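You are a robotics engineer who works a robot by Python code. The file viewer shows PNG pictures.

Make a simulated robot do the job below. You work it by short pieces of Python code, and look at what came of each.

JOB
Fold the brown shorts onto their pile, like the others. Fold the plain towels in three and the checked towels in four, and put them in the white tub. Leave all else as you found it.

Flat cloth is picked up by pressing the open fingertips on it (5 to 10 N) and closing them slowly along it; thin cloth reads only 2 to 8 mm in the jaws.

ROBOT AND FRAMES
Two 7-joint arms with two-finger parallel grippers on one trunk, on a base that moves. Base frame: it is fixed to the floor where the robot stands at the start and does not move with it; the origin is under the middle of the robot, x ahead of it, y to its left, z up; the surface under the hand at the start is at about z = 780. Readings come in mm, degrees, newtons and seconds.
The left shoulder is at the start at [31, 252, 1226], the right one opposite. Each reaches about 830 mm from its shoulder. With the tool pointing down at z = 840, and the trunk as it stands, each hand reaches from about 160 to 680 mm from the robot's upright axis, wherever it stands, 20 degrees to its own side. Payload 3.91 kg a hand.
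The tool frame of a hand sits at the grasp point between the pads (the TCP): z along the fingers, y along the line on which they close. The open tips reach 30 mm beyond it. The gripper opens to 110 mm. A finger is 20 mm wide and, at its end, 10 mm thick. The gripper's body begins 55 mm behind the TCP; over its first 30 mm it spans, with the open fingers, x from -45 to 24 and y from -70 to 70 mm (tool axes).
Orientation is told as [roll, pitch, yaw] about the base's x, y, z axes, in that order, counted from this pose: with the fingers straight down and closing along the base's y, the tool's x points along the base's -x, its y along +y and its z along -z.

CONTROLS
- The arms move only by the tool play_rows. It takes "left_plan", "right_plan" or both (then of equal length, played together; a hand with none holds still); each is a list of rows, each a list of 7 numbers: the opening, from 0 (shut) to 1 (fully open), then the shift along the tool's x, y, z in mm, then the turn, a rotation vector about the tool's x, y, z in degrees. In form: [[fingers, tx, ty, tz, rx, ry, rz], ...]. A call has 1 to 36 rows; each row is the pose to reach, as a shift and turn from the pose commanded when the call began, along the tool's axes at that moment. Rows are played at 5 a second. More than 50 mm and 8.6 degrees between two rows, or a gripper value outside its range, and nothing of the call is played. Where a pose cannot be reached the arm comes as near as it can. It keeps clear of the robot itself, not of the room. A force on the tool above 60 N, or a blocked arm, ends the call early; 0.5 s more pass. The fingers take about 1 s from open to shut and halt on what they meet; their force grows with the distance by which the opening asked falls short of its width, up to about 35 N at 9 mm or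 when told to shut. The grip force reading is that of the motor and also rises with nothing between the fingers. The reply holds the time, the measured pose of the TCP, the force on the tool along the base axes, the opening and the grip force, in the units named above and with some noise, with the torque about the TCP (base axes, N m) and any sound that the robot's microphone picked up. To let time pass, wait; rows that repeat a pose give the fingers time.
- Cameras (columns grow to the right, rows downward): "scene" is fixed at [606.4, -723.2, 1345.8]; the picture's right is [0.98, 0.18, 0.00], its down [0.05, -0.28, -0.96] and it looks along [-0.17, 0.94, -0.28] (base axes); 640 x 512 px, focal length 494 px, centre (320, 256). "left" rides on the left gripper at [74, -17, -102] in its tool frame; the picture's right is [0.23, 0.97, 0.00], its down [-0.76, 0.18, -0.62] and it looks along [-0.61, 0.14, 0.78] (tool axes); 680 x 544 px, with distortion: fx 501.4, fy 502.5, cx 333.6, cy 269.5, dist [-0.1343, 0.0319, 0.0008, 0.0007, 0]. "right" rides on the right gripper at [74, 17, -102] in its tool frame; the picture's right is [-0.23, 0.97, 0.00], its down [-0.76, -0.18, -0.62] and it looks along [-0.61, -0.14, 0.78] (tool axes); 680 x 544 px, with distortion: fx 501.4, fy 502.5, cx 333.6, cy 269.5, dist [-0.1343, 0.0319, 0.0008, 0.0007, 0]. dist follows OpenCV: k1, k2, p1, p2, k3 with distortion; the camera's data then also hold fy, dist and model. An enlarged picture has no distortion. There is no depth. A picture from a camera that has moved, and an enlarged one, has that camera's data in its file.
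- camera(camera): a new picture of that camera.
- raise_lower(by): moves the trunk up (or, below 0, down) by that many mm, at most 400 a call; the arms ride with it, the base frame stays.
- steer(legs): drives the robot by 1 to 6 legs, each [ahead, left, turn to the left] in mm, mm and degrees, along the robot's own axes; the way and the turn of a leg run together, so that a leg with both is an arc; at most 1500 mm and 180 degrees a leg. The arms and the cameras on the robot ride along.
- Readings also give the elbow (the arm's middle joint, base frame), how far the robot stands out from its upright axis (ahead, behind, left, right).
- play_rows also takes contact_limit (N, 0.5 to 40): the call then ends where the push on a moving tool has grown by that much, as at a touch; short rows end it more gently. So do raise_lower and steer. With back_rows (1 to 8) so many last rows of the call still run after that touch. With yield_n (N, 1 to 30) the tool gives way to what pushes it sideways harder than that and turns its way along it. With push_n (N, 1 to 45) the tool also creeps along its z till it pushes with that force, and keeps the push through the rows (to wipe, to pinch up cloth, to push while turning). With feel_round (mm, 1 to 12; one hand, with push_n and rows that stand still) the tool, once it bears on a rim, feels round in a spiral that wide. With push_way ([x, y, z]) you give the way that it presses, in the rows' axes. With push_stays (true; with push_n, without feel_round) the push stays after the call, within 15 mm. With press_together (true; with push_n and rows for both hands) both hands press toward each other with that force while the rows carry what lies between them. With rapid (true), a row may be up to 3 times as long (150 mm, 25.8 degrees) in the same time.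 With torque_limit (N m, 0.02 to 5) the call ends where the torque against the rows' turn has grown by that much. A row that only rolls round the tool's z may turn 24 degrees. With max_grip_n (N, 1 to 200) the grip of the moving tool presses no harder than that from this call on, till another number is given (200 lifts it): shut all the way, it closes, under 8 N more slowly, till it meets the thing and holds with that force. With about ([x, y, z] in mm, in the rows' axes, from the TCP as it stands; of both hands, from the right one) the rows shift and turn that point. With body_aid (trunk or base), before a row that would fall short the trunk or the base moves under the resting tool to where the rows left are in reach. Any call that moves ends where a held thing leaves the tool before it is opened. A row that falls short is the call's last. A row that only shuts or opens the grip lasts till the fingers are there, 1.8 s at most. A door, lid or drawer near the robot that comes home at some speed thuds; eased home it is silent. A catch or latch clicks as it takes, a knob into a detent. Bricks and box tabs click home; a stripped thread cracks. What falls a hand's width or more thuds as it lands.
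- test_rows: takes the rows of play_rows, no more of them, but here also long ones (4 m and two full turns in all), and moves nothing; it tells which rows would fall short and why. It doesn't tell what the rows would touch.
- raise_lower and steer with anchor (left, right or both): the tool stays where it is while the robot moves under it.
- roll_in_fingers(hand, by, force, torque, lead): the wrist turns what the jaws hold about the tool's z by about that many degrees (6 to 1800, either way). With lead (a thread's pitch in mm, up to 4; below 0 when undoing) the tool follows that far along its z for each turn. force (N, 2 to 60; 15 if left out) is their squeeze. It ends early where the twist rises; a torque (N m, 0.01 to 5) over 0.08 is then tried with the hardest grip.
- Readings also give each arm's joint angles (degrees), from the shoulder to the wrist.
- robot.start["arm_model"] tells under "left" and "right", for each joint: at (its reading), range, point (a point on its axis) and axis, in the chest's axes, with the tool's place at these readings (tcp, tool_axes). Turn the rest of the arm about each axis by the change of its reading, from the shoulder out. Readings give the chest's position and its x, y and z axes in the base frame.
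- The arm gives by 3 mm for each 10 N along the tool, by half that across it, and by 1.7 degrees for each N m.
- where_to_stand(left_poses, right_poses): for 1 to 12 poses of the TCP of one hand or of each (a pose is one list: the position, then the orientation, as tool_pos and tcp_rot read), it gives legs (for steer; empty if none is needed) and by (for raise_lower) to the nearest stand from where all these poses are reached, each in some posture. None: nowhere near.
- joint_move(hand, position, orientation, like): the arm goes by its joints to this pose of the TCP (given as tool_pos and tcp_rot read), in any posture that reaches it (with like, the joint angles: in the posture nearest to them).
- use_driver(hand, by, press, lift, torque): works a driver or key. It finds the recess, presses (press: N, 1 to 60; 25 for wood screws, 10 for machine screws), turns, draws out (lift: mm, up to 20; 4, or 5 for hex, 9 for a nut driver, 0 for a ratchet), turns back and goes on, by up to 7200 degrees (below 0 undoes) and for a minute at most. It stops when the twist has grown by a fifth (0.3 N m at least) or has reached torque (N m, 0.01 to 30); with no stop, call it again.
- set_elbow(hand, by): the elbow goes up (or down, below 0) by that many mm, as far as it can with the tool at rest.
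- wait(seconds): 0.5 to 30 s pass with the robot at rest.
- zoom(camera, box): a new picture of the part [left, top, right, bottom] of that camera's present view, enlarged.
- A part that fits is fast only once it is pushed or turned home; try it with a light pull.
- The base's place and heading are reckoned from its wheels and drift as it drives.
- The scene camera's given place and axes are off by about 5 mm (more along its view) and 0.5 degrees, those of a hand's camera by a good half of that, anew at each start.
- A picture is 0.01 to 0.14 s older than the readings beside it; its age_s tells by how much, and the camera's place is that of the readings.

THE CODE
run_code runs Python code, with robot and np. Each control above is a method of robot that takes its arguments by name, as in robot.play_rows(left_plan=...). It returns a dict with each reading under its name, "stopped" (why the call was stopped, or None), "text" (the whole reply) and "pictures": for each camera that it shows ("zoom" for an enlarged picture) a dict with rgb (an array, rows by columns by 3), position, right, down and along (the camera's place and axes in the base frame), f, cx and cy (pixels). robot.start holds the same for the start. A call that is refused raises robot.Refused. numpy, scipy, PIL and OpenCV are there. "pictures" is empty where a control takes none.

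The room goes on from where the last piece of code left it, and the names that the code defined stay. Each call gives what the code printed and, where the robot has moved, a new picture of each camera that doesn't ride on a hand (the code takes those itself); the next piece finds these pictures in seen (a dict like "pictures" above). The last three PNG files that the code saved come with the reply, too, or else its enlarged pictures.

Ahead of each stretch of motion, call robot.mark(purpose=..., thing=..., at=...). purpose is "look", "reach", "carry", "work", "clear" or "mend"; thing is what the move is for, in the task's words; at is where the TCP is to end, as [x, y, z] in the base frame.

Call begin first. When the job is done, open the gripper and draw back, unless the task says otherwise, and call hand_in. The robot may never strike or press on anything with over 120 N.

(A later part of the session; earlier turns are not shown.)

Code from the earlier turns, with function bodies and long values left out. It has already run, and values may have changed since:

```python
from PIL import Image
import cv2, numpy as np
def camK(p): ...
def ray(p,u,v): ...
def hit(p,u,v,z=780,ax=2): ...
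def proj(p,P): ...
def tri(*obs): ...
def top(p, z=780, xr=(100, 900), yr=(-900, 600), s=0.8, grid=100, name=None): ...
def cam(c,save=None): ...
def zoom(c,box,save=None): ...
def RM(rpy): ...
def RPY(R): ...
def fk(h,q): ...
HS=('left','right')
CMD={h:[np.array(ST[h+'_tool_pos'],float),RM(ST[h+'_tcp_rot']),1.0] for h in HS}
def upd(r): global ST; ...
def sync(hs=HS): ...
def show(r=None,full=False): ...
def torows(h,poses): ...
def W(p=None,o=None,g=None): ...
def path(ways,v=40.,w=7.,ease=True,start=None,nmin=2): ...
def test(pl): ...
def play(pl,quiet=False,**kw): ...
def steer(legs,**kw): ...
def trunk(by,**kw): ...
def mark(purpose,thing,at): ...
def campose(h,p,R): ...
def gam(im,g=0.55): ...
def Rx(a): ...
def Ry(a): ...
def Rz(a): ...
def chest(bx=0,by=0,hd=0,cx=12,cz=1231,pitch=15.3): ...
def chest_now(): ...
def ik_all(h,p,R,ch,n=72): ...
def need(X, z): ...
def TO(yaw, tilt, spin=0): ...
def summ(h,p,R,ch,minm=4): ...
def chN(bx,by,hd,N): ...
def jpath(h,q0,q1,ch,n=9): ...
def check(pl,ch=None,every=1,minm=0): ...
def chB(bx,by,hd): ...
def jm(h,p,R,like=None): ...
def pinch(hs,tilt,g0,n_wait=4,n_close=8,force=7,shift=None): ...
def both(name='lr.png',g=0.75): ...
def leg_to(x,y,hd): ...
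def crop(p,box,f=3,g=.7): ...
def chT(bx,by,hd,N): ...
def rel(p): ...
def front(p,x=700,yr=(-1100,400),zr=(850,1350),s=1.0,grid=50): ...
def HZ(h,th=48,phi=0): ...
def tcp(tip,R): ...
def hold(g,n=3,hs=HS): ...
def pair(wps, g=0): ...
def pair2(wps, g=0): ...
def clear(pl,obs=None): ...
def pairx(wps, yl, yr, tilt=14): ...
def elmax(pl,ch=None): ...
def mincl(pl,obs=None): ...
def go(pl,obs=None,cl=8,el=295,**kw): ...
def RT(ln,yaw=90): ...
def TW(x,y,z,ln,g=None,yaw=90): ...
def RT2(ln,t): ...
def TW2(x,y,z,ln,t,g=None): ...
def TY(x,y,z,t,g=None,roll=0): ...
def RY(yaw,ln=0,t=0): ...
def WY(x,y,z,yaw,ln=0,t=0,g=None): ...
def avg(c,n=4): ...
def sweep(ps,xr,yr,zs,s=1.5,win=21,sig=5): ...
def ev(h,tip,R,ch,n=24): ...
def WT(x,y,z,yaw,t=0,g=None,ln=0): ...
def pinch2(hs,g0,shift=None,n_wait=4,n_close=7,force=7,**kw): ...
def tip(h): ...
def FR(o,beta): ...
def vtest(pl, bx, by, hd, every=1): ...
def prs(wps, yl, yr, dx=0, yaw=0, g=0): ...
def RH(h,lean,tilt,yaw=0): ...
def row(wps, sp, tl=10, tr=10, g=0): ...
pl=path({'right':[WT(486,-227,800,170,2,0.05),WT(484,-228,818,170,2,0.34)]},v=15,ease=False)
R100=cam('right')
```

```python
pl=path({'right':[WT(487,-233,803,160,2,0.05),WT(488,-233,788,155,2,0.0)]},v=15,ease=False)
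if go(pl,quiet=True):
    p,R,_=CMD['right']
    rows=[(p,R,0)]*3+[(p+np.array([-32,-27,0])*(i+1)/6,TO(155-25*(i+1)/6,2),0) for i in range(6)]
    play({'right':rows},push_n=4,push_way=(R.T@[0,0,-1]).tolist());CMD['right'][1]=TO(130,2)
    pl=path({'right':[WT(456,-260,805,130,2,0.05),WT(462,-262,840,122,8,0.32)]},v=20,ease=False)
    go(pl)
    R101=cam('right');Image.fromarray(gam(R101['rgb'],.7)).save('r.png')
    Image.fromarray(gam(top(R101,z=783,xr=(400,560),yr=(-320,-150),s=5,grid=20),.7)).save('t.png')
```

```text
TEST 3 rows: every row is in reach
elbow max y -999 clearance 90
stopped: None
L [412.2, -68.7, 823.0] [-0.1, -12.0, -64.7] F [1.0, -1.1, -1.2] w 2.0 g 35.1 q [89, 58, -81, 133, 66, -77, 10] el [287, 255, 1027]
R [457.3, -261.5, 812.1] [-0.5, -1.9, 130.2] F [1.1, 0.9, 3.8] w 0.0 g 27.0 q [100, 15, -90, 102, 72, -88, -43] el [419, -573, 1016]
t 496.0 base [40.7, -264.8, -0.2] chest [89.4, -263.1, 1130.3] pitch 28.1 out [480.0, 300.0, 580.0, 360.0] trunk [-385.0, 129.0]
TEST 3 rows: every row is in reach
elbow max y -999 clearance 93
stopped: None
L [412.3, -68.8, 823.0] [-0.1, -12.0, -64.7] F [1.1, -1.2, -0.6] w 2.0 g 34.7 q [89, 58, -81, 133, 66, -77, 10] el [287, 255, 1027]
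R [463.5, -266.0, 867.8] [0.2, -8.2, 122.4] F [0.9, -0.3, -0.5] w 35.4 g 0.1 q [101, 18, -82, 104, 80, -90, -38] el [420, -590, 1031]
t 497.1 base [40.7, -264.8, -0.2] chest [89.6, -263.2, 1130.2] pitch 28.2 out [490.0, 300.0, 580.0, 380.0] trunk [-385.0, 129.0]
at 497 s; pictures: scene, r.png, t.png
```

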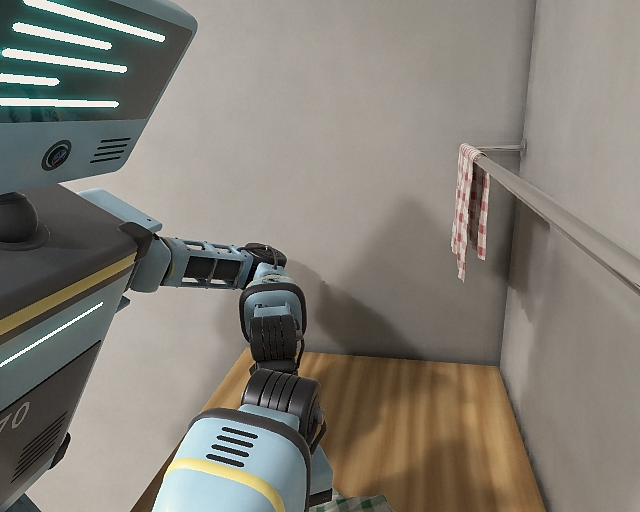

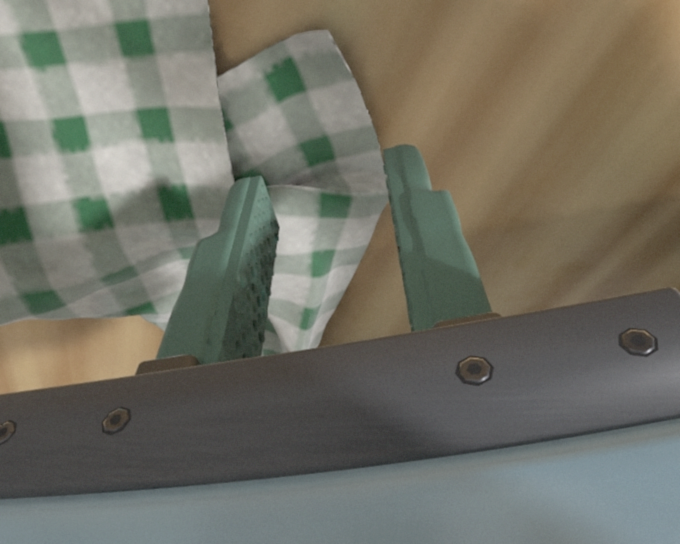

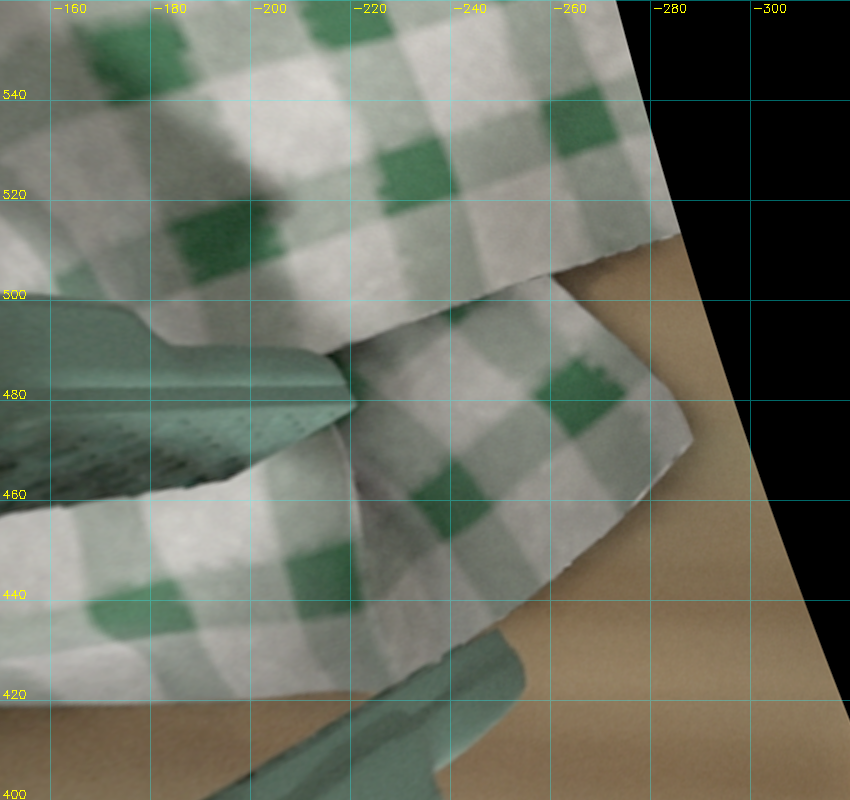

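```python
pl=path({'right':[WT(470,-250,810,142,8,0.3),WT(470.5,-248.5,792,143,8,0.3)]},v=22)
if go(pl,quiet=True):
    R102=cam('right');Image.fromarray(gam(R102['rgb'],.7)).save('r.png')
    pinch2(['right'],0.3)
    L103,R103=both(g=0.8);print(tip('left'),tip('right'))
```

```text
TEST 6 rows: every row is in reach
elbow max y -999 clearance 89
stopped: None
L [412.1, -68.7, 823.0] [-0.1, -12.0, -64.7] F [0.8, -1.3, -1.1] w 2.0 g 34.9 q [89, 58, -81, 133, 66, -77, 10] el [287, 255, 1027]
R [473.3, -250.3, 812.9] [-0.4, -8.2, 143.3] F [1.9, 0.7, 6.6] w 2.4 g 34.8 q [99, 14, -87, 95, 78, -86, -63] el [419, -567, 1012]
t 501.9 base [40.7, -264.8, -0.2] chest [89.3, -263.0, 1130.4] pitch 28.1 out [520.0, 300.0, 580.0, 360.0] trunk [-385.0, 129.0]
[415. -75. 797.] [ 470.  -247.8  783.2]
at 502 s; pictures: scene, r.png, lr.png
```

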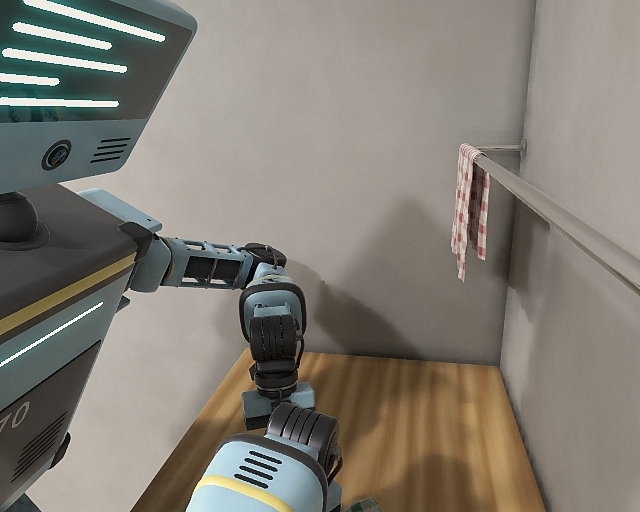

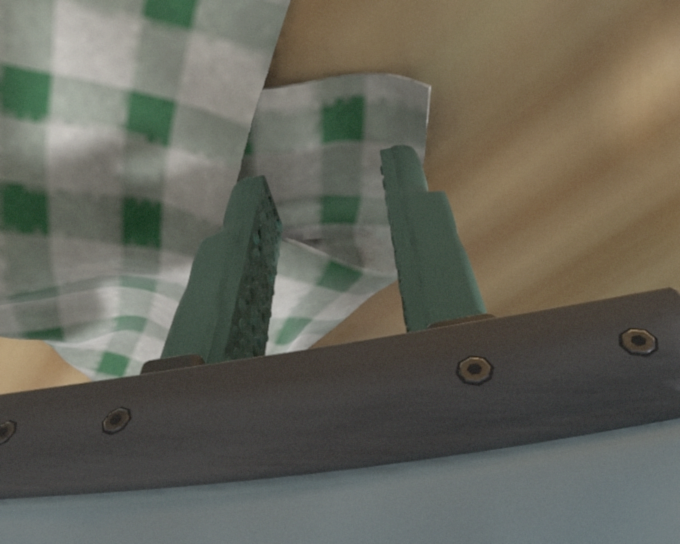

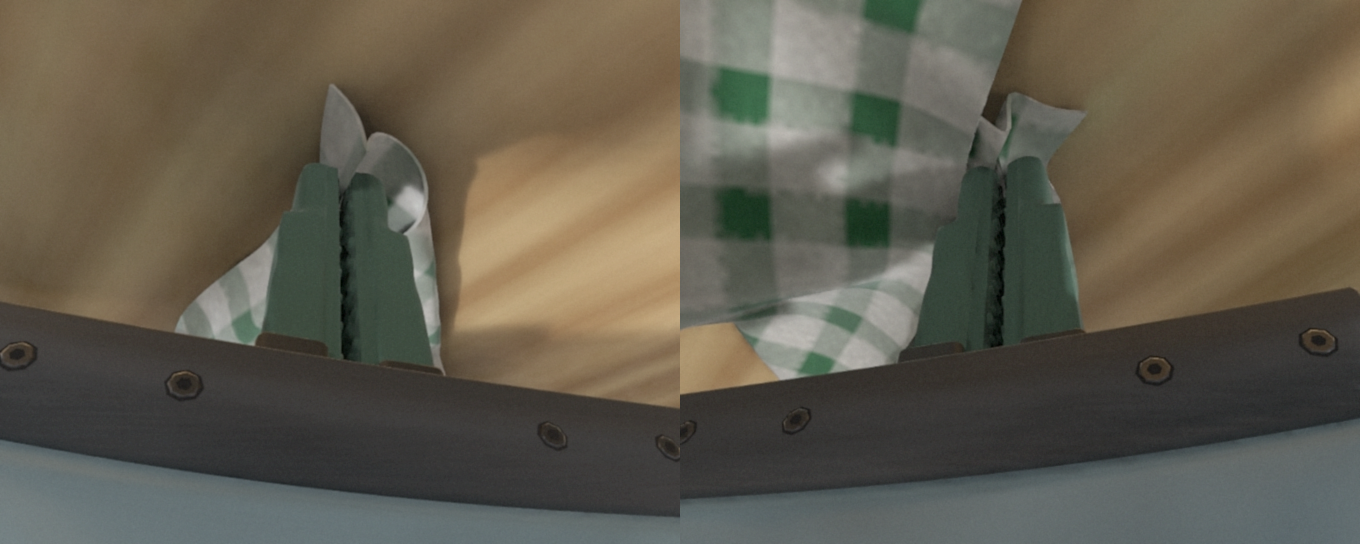

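```python
SP=200
first={'left':[WT(425,-78,830,-70,14,0)],'right':[WT(470,-262,825,120,12,0)]}
parts=[first,FR((485,-190),6)([(0,990,38,27)],SP),FR((478,-203),1)([(0,1130,50,34)],SP),FR((467,-207),0)([(0,1185,50,35)],SP)]
pl=path({h:sum([q[h] for q in parts],[]) for h in HS},v=28)
check(pl,every=2)
mark('work','green checked towel',[485,-310,820])
if go(pl,el=300):
    L104,R104=both(g=0.85)
    sc=cam('scene');Image.fromarray(gam(sc['rgb'][200:,150:400],.75)).resize((1000,1248),Image.LANCZOS).save('z1.png')
```

```text
left outermost elbow y / joint margin: 256/11 258/11 260/10 267/6 278/0 X(d240) X(d237) X(d244) 296/1 292/5 291/6
right outermost elbow y / joint margin: -568/36 -585/39 -608/40 -644/30 -682/18 -706/10 -718/7 -729/5 -736/5 -739/7 -739/8
TEST 20 rows: left hand would fall short: row 10, 11, 12, 13, 14, 15, 16, 17, 18 (row 10: joint 4 at its end (1 is at the shoulder); short by 17.0 mm and 5.0 degrees; another posture of the arm reaches the last pose; with body_aid the robot looks for a place from which the rows are in reach)
elbow max y 296 clearance 77
NOT PLAYED
left clearance {'tub': (362, 8), 'pile': (287, 0), 'bodyz': (877, 0)}
right clearance {'tub': (88, 2), 'pile': (77, 1), 'bodyz': (866, 0)}
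left outermost elbow y / joint margin: 256/11 259/11 267/6 X(d247) X(d237) X(d251) 292/5 291/6
right outermost elbow y / joint margin: -568/36 -596/41 -644/30 -696/14 -718/7 -733/4 -739/7 -739/8
at 502 s; pictures: scene
```

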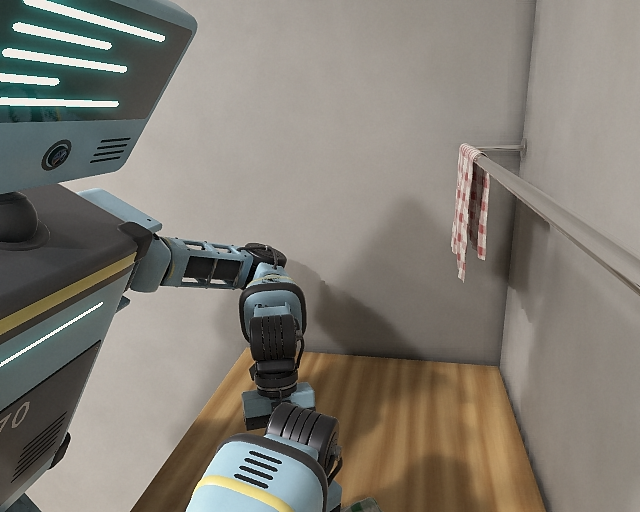

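```python
pl=path(first,v=20)
if go(pl,quiet=True):
    steer([[-110,0,0]])
    parts=[FR((400,-180),8)([(0,900,20,20)],SP),FR((425,-200),3)([(0,1020,34,27)],SP),FR((400,-212),0)([(0,1135,47,33)],SP),FR((368,-215),0)([(0,1185,50,35)],SP)]
    pl=path({h:sum([q[h] for q in parts],[]) for h in HS},v=28)
    check(pl,every=2)
    if go(pl,el=300):
        L104,R104=both(g=0.85)
        sc=cam('scene');Image.fromarray(gam(sc['rgb'][200:,100:350],.75)).resize((1000,1248),Image.LANCZOS).save('z1.png')
```

```text
TEST 6 rows: every row is in reach
elbow max y 259 clearance 80
stopped: None
L [309.9, -70.1, 856.0] [-0.1, -13.8, -69.5] F [1.1, -1.5, -0.8] w 2.0 g 35.0 q [93, 59, -78, 133, 73, -78, 4] el [177, 258, 1041]
R [361.2, -267.5, 851.2] [0.2, -11.8, 120.1] F [0.9, -0.3, 0.1] w 2.0 g 35.4 q [98, 20, -81, 102, 80, -86, -40] el [302, -598, 1017]
t 505.1 base [-71.6, -263.8, -0.0] chest [-22.3, -263.3, 1130.5] pitch 28.1 out [500.0, 300.0, 590.0, 390.0] trunk [-385.0, 129.0]
left outermost elbow y / joint margin: 259/11 261/11 265/11 269/11 270/12 274/11 279/10 283/9 284/8 284/8
right outermost elbow y / joint margin: -608/40 -638/34 -663/29 -684/24 -702/21 -716/18 -730/13 -740/11 -744/10 -744/10
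TEST 17 rows: every row is in reach
elbow max y 284 clearance 87
stopped: None
L [349.0, -99.8, 1201.0] [55.9, -21.7, -118.5] F [0.5, -6.8, -1.3] w 2.0 g 35.2 q [121, 62, -51, 136, 88, -69, -26] el [169, 273, 1150]
R [349.6, -330.7, 1200.9] [-55.6, -21.7, 118.5] F [1.3, 5.5, -0.3] w 2.0 g 35.1 q [121, 40, -51, 134, 73, -82, -12] el [267, -708, 1152]
t 508.9 base [-72.0, -263.8, -0.0] chest [-22.1, -263.3, 1130.4] pitch 28.2 out [450.0, 300.0, 610.0, 520.0] trunk [-385.0, 129.0]
at 510 s; pictures: scene, lr.png, z1.png
```

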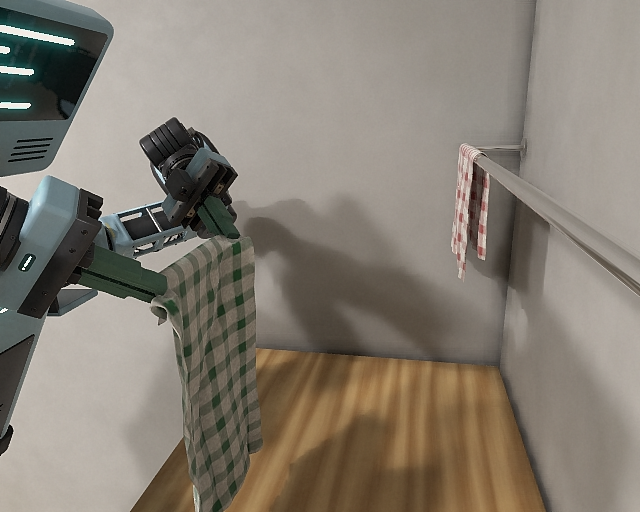

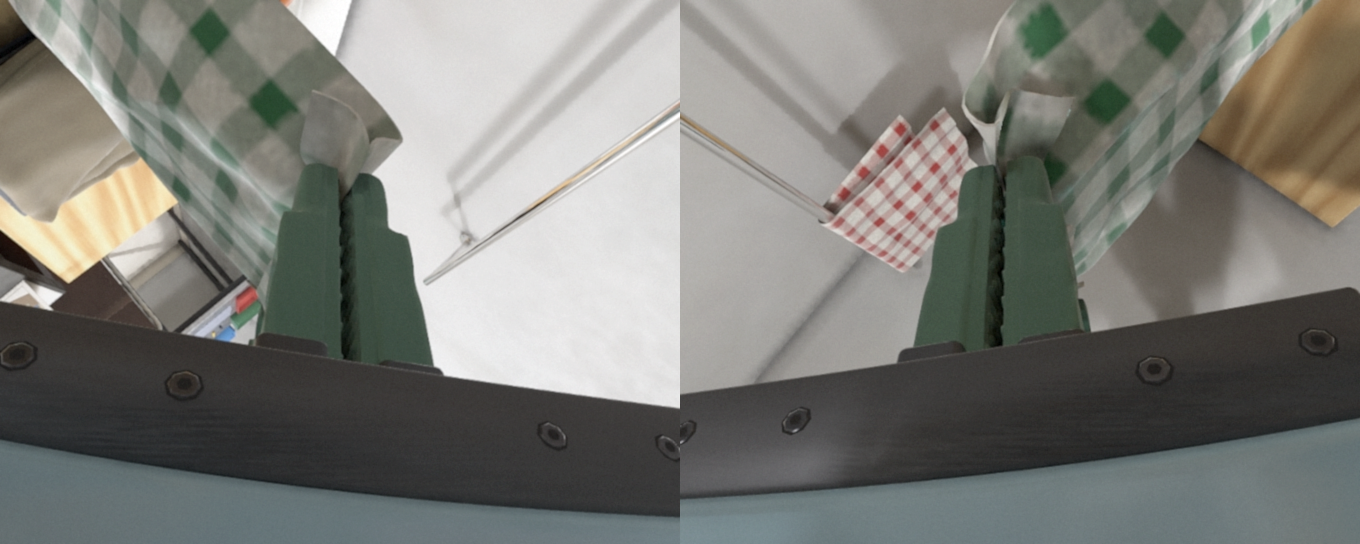

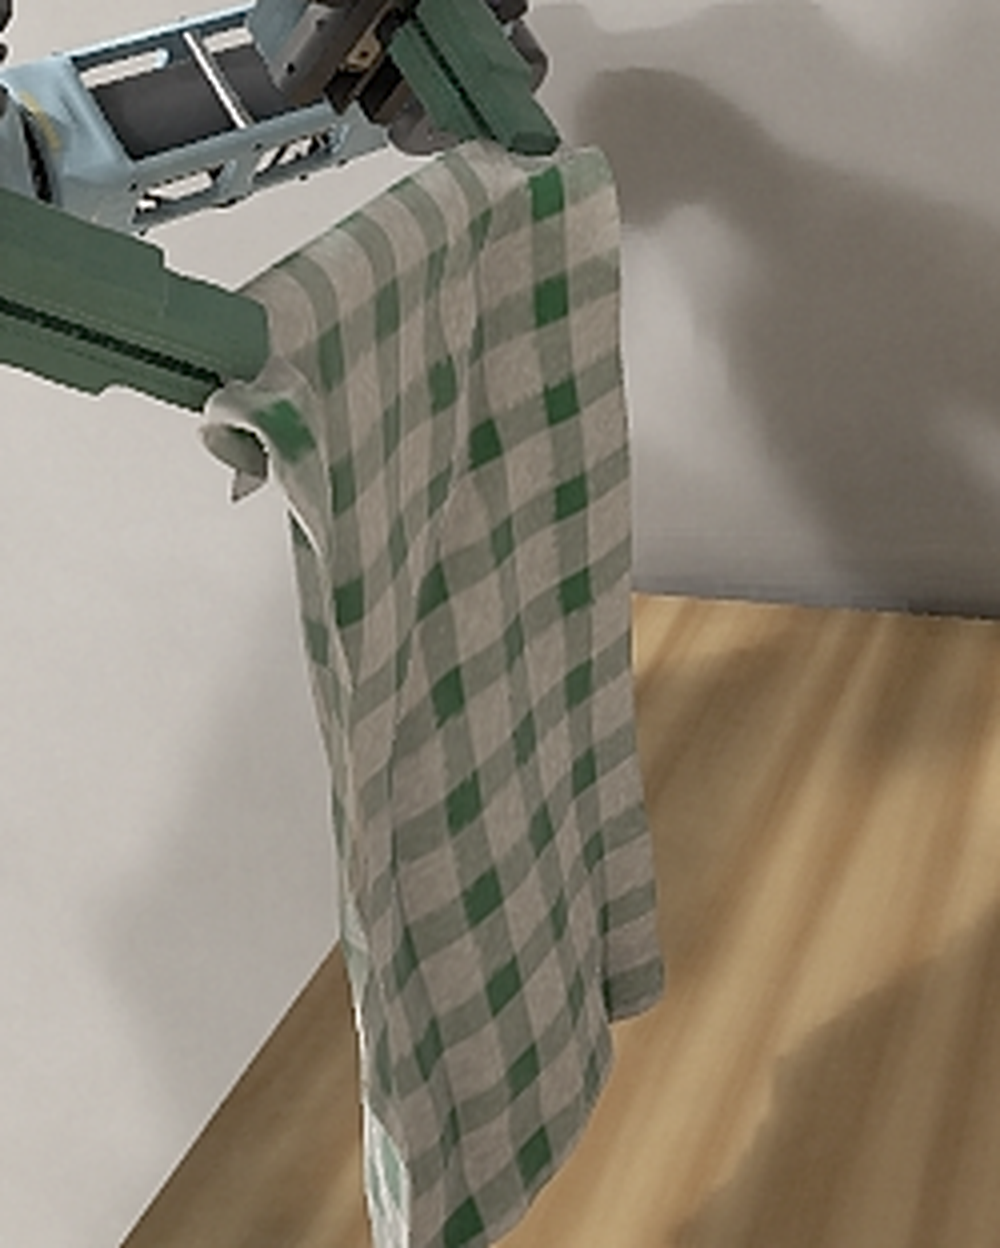

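```python
Z1=zoom('scene',[130,230,300,366]);Z2=zoom('scene',[130,376,300,512])
Image.fromarray(np.vstack([gam(Z1['rgb'],.7),gam(Z2['rgb'],.7)])).save('z1.png')
Z3=zoom('right',[260,0,660,320]);Z4=zoom('left',[0,0,420,336])
Image.fromarray(np.hstack([gam(Z4['rgb'],.8),gam(Z3['rgb'],.7)])).save('z2.png')
```

```text
at 512 s; pictures: z1.png, z2.png
```

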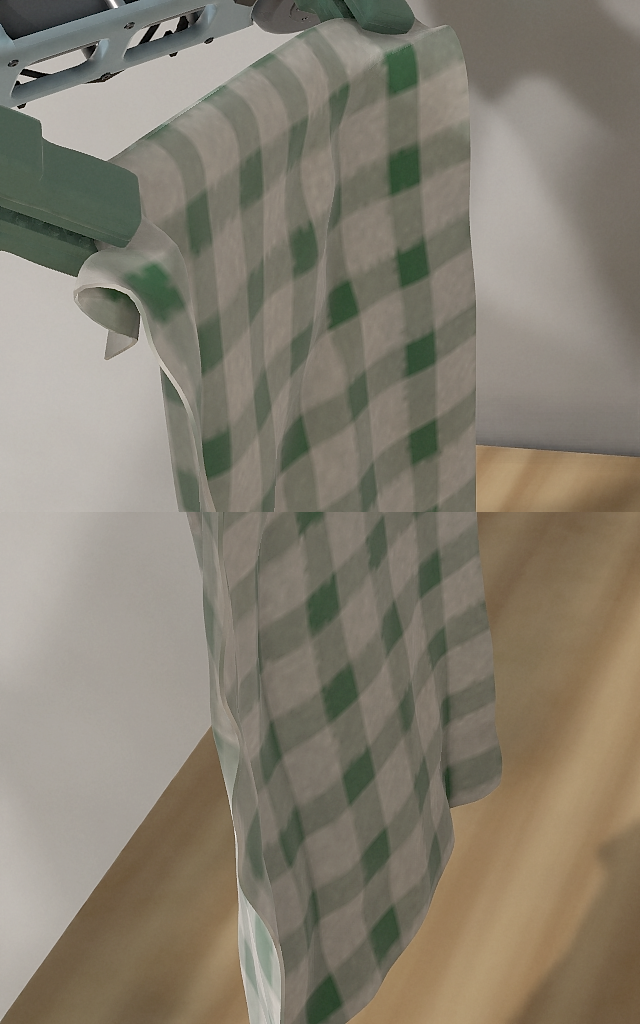

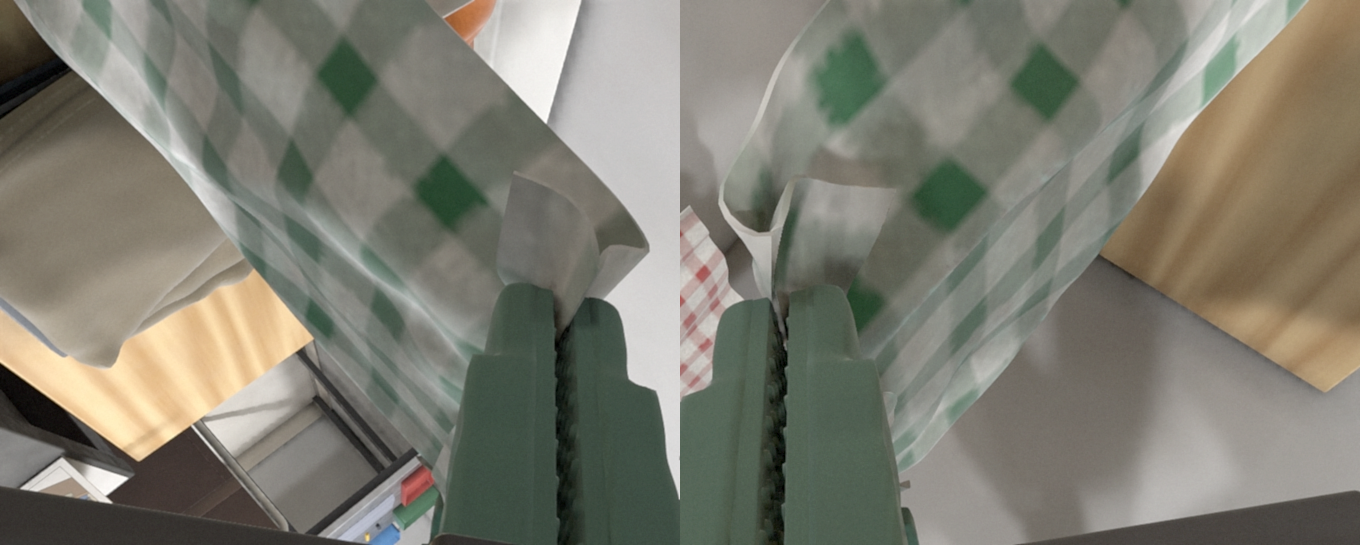

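```python
print(hit(cam('scene'),262,450,-92,1))
SP=195
pr=FR((0,-215),0)
pl=path(pr([(366,1160,50,35),(368,1134,49,34),(432,1111,45,31),(555,985,32,22),(598,936,27,18),(570,922,18,15),(525,895,6,13)],SP),v=24)
check(pl,every=3)
if go(pl,el=300):
    L105,R105=both(g=0.85)
    Sg=zoom('scene',[230,400,430,512]);Image.fromarray(gam(Sg['rgb'],.75)).save('z1.png')
    Image.fromarray(np.hstack([gam(top(p,z=780,xr=(340,660),yr=(-380,-50),s=2,grid=50),.8) for p in(L105,R105)])).save('t.png')
```

```text
[396.5 -92.  831.6]
left outermost elbow y / joint margin: 286/7 285/5 262/18 240/28 212/39 171/54 153/48 152/43
right outermost elbow y / joint margin: -744/8 -739/7 -721/20 -699/31 -672/43 -631/48 -610/44 -608/44
TEST 21 rows: every row is in reach
elbow max y 288 clearance 103
stopped: None
L [523.1, -110.7, 923.8] [6.3, -12.8, -91.4] F [1.1, -1.4, -1.3] w 2.0 g 35.5 q [107, 33, -75, 85, 84, -84, -40] el [286, 147, 1072]
R [522.4, -319.5, 923.2] [-6.4, -12.8, 91.5] F [1.2, -0.1, -0.3] w 2.0 g 34.5 q [106, 20, -72, 80, 78, -86, -34] el [313, -601, 1059]
t 517.0 base [-72.0, -263.8, -0.0] chest [-22.0, -263.3, 1130.4] pitch 28.2 out [650.0, 300.0, 480.0, 410.0] trunk [-385.0, 129.0]
at 517 s; pictures: scene, lr.png, z1.png, t.png
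```

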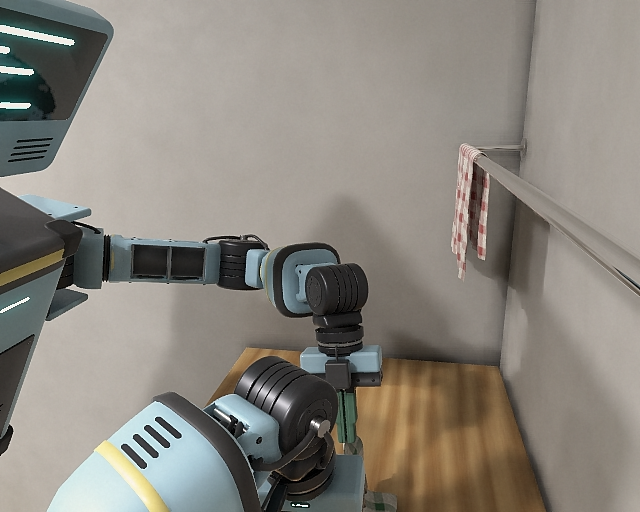

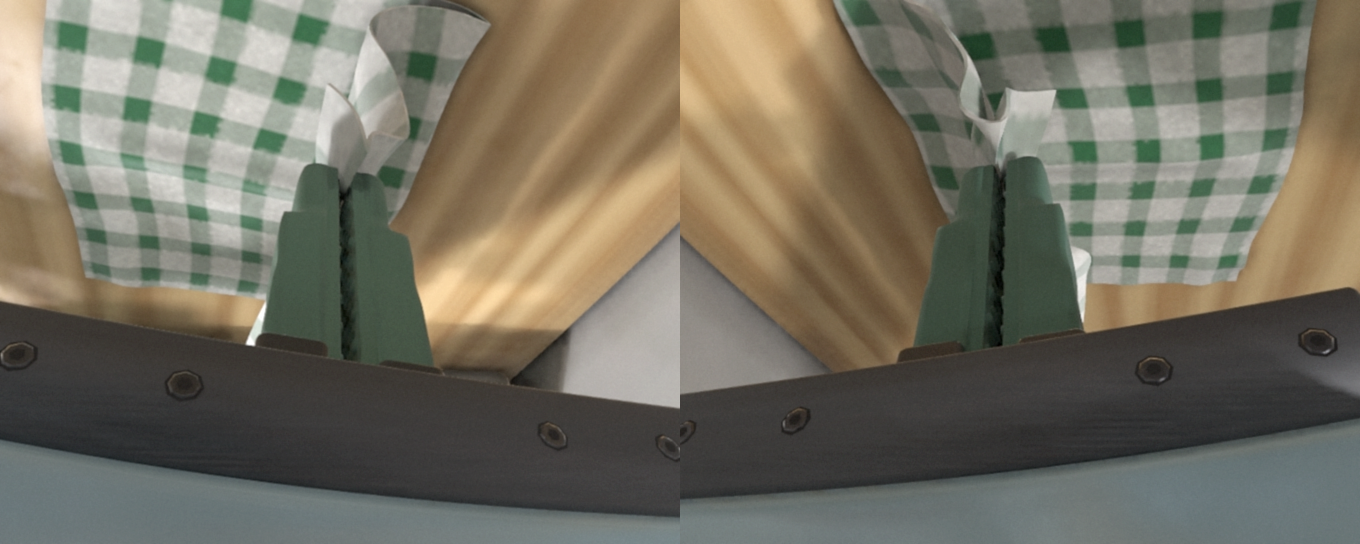

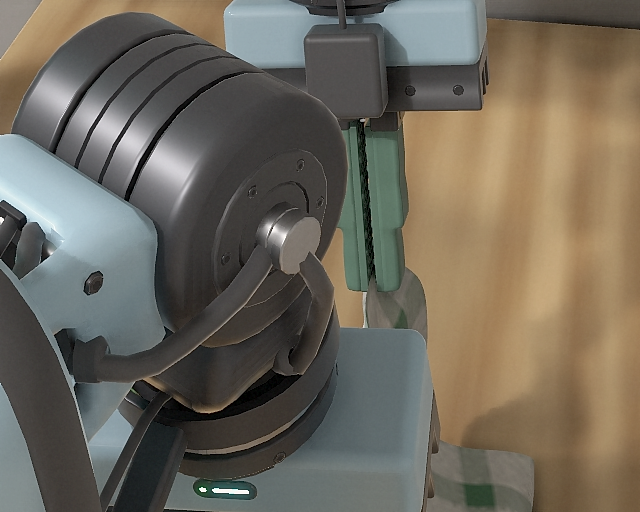

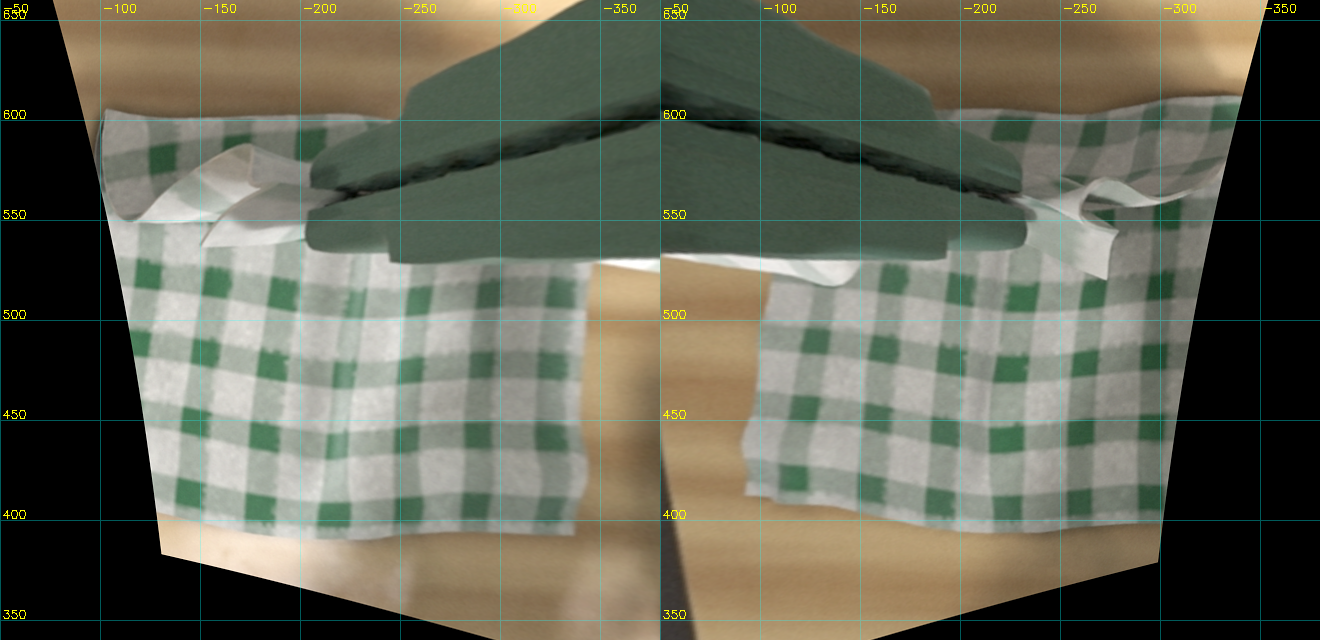

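```python
a_=prs([(472,850,0,12)],-110,-305,dx=-2,yaw=-2);b_=prs([(436,806,-10,12),(443,788,-4,12)],-105,-300,dx=-4,yaw=-2)
pl=path({h:a_[h]+b_[h] for h in HS},v=18)
if go(pl,el=300):
    L106,R106=both(g=0.85)
    Image.fromarray(np.hstack([gam(top(p,z=782,xr=(340,660),yr=(-380,-50),s=2,grid=50),.8) for p in(L106,R106)])).save('t.png')
```

```text
TEST 10 rows: every row is in reach
elbow max y 172 clearance 43
stopped: None
L [450.3, -99.7, 816.9] [-4.4, -12.2, -91.2] F [1.4, -1.7, -0.7] w 2.0 g 35.2 q [96, 38, -79, 92, 84, -81, -40] el [259, 169, 1022]
R [440.3, -306.2, 817.0] [4.2, -12.2, 87.2] F [0.4, 0.1, 0.7] w 2.0 g 35.0 q [94, 21, -76, 88, 76, -84, -24] el [290, -609, 995]
t 519.6 base [-72.0, -263.8, -0.0] chest [-22.2, -263.3, 1130.9] pitch 28.1 out [590.0, 300.0, 500.0, 410.0] trunk [-385.0, 129.0]
at 520 s; pictures: scene, lr.png, t.png
```

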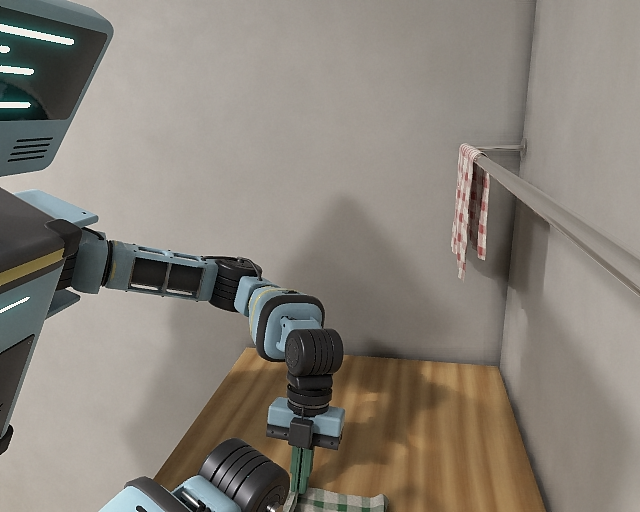

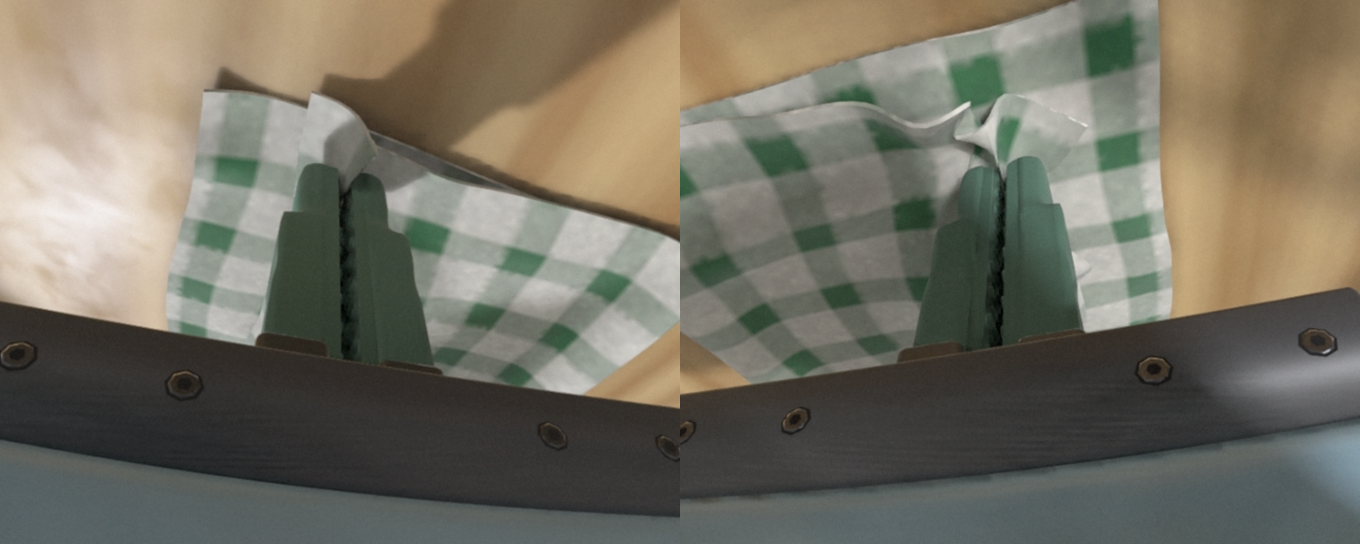

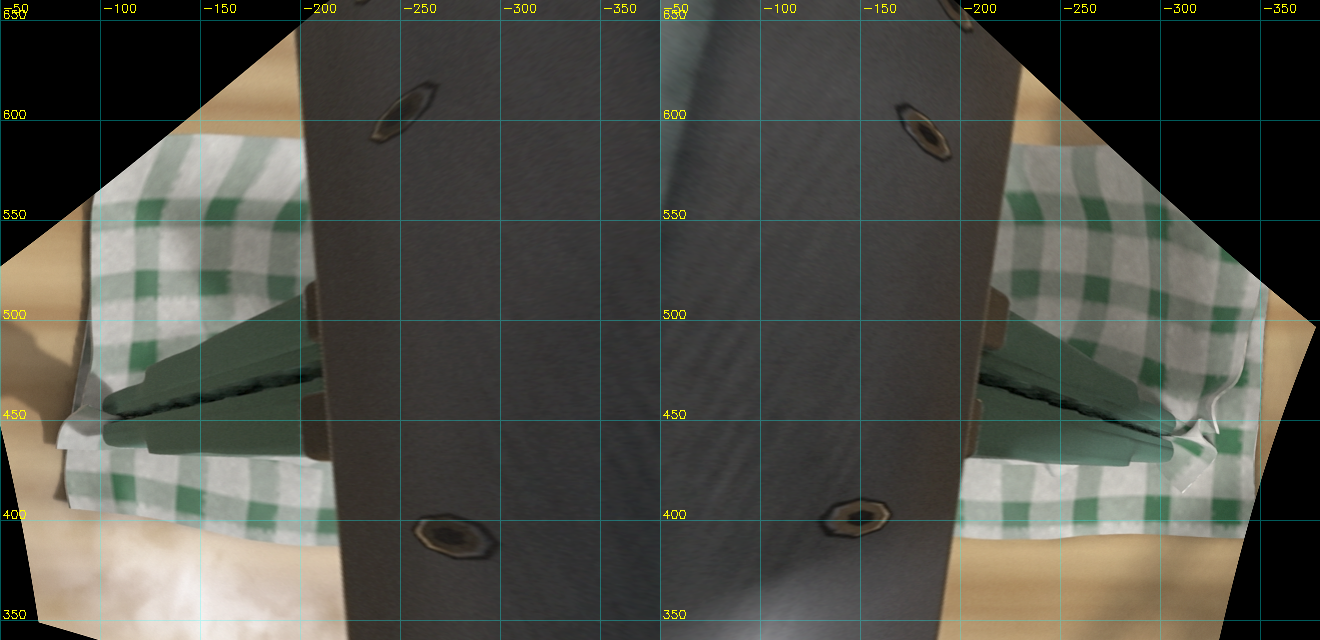

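```python
rows={};Rs={}
for h in HS:
    p,R,_=CMD[h];R2=Ry(np.radians(-4))@R;t0=p+30*R[:,2];Rs[h]=R2
    rows[h]=[(tcp(t0,R2),R2,0.0)]*2+[(tcp(t0,R2)+np.array([-12,0,0])*(i+1)/6,R2,0.3*(i+1)/6) for i in range(6)]
play(rows,push_n=2.5,push_way=(Rs['left'].T@[0,0,-1]).tolist())
for h in HS: CMD[h][1]=Rs[h]
mark('clear','green checked towel',[480,-340,950])
a_=prs([(431,815,0,12,0.3)],-105,-300,dx=-4,yaw=-2)
pl=path({'left':a_['left']+[WT(415,-125,905,-70,10,0.4)],'right':a_['right']+[WT(495,-335,905,108,8,0.4)]},v=30)
if go(pl):
    L107,R107=both(g=0.85)
    Image.fromarray(np.hstack([gam(top(p,z=783,xr=(340,660),yr=(-380,-50),s=2,grid=50),.8) for p in(L107,R107)])).save('t.png')
```

```text
stopped: None
L [436.7, -99.4, 811.0] [0.3, -11.9, -92.1] F [2.7, -1.9, 3.0] w 32.6 g 0.0 q [95, 40, -80, 99, 79, -78, -36] el [248, 182, 1019]
R [426.8, -305.9, 816.3] [0.0, -12.1, 88.0] F [0.7, -0.2, -0.2] w 33.7 g 0.0 q [93, 23, -77, 95, 71, -83, -20] el [285, -620, 992]
t 521.6 base [-72.0, -263.8, -0.0] chest [-22.3, -263.4, 1131.0] pitch 28.1 out [570.0, 300.0, 520.0, 420.0] trunk [-385.0, 129.0]
TEST 8 rows: every row is in reach
elbow max y 192 clearance 53
stopped: None
L [412.6, -120.1, 932.9] [0.2, -9.9, -70.2] F [1.2, -1.1, -0.8] w 44.5 g 0.1 q [105, 40, -74, 111, 83, -90, -2] el [263, 182, 1069]
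R [496.7, -338.9, 935.0] [0.1, -8.1, 108.2] F [0.6, -0.4, -0.2] w 43.9 g 0.0 q [107, 20, -72, 79, 83, -97, -51] el [314, -600, 1067]
t 523.9 base [-72.0, -263.8, -0.0] chest [-22.2, -263.0, 1131.2] pitch 28.1 out [630.0, 300.0, 520.0, 410.0] trunk [-385.0, 129.0]
at 524 s; pictures: scene, lr.png, t.png
```

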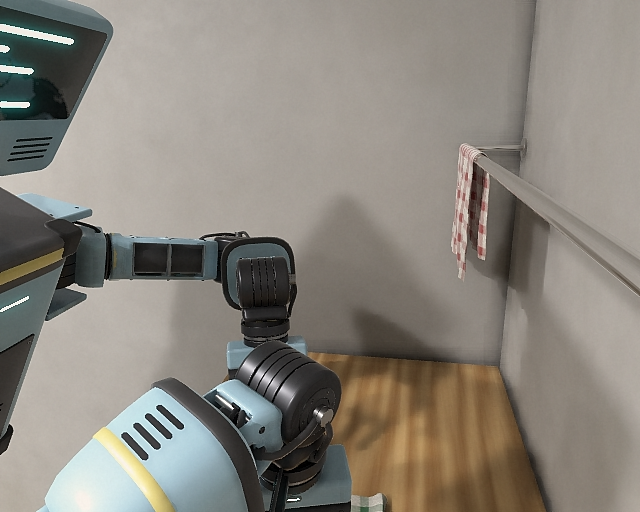

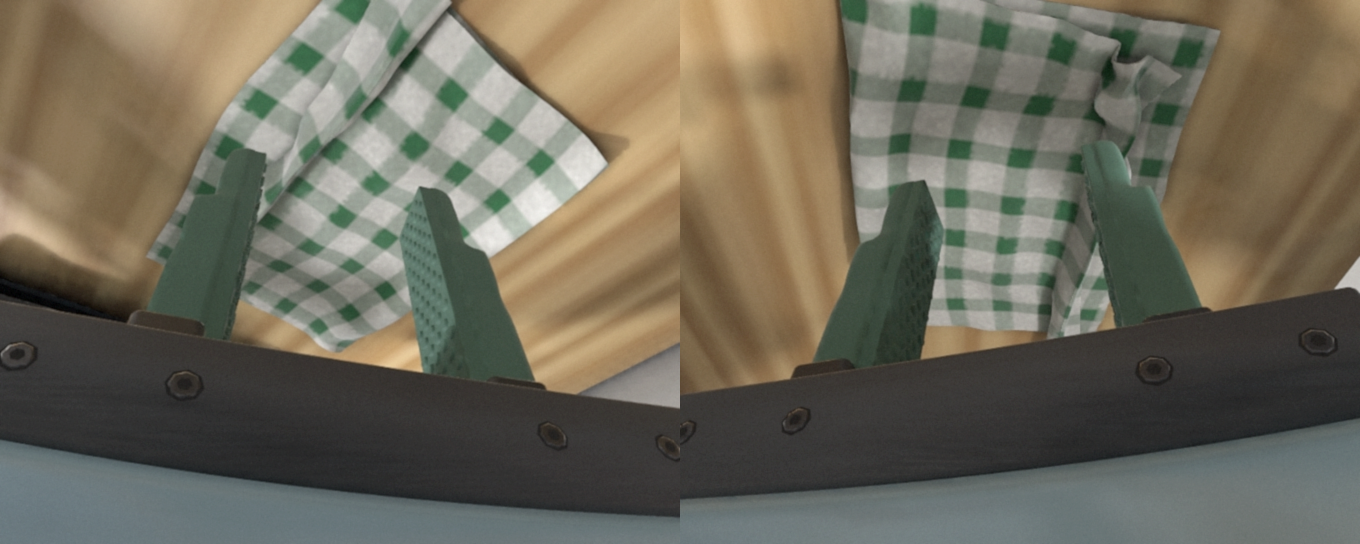

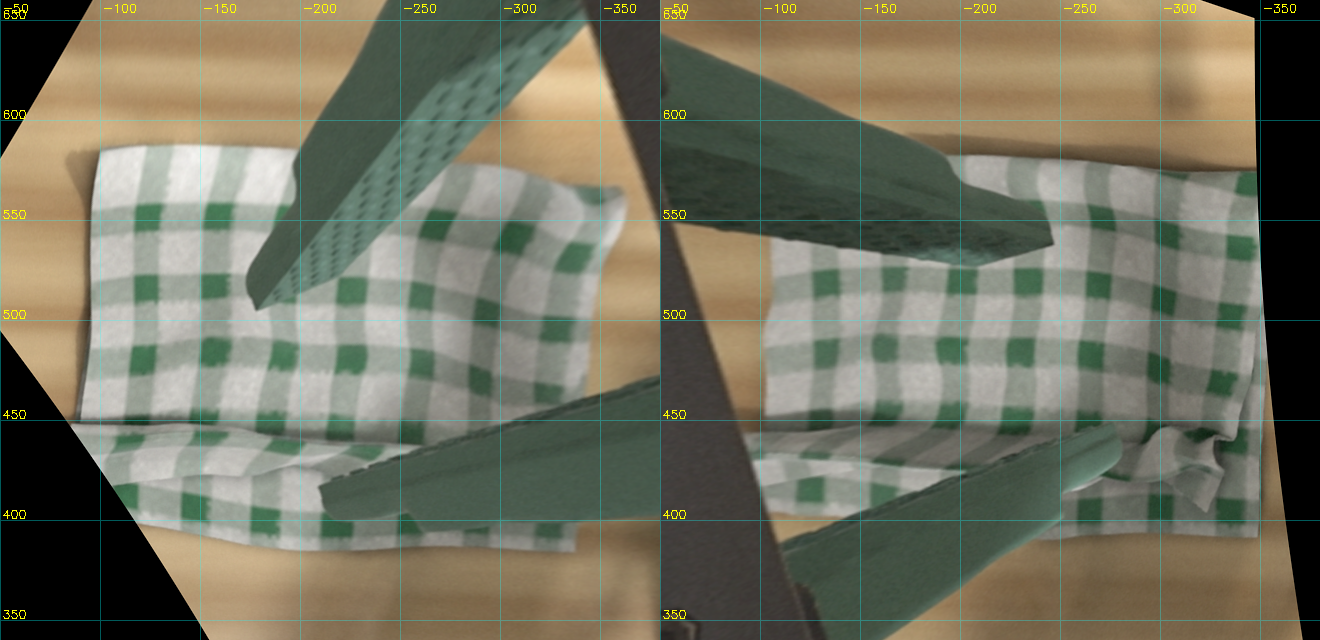

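```python
mark('mend','green checked towel',[404,-296,815])
pl=path({'left':[WT(412,-130,830,-92,10,0.2),WT(411.5,-131,792,-96,10,0.175)],'right':[WT(420,-296,835,94,10,0.26),WT(411,-288,795,90,10,0.235)]},v=30)
if go(pl,quiet=True):
    L108,R108=both(g=0.85)
    Image.fromarray(np.hstack([gam(top(L108,z=784,xr=(370,480),yr=(-200,-70),s=5,grid=20),.8),gam(top(R108,z=786,xr=(370,480),yr=(-360,-230),s=5,grid=20),.8)])).save('t.png');show()
```

```text
TEST 8 rows: every row is in reach
elbow max y 186 clearance 58
L [411.5, -125.3, 819.6] [-0.2, -10.0, -95.8] F [1.2, -1.4, -0.8] w 19.4 g 0.1 q [95, 38, -80, 104, 77, -81, -32] el [255, 171, 1018]
R [410.9, -292.8, 824.1] [0.2, -10.1, 90.2] F [0.6, -0.5, 0.0] w 26.9 g 0.1 q [93, 21, -77, 97, 71, -86, -18] el [289, -609, 993]
t 526.1 base [-72.0, -263.8, -0.0] chest [-22.3, -263.0, 1131.3] pitch 28.1 out [540.0, 300.0, 500.0, 410.0] trunk [-385.0, 129.0]
at 526 s; pictures: scene, lr.png, t.png
```

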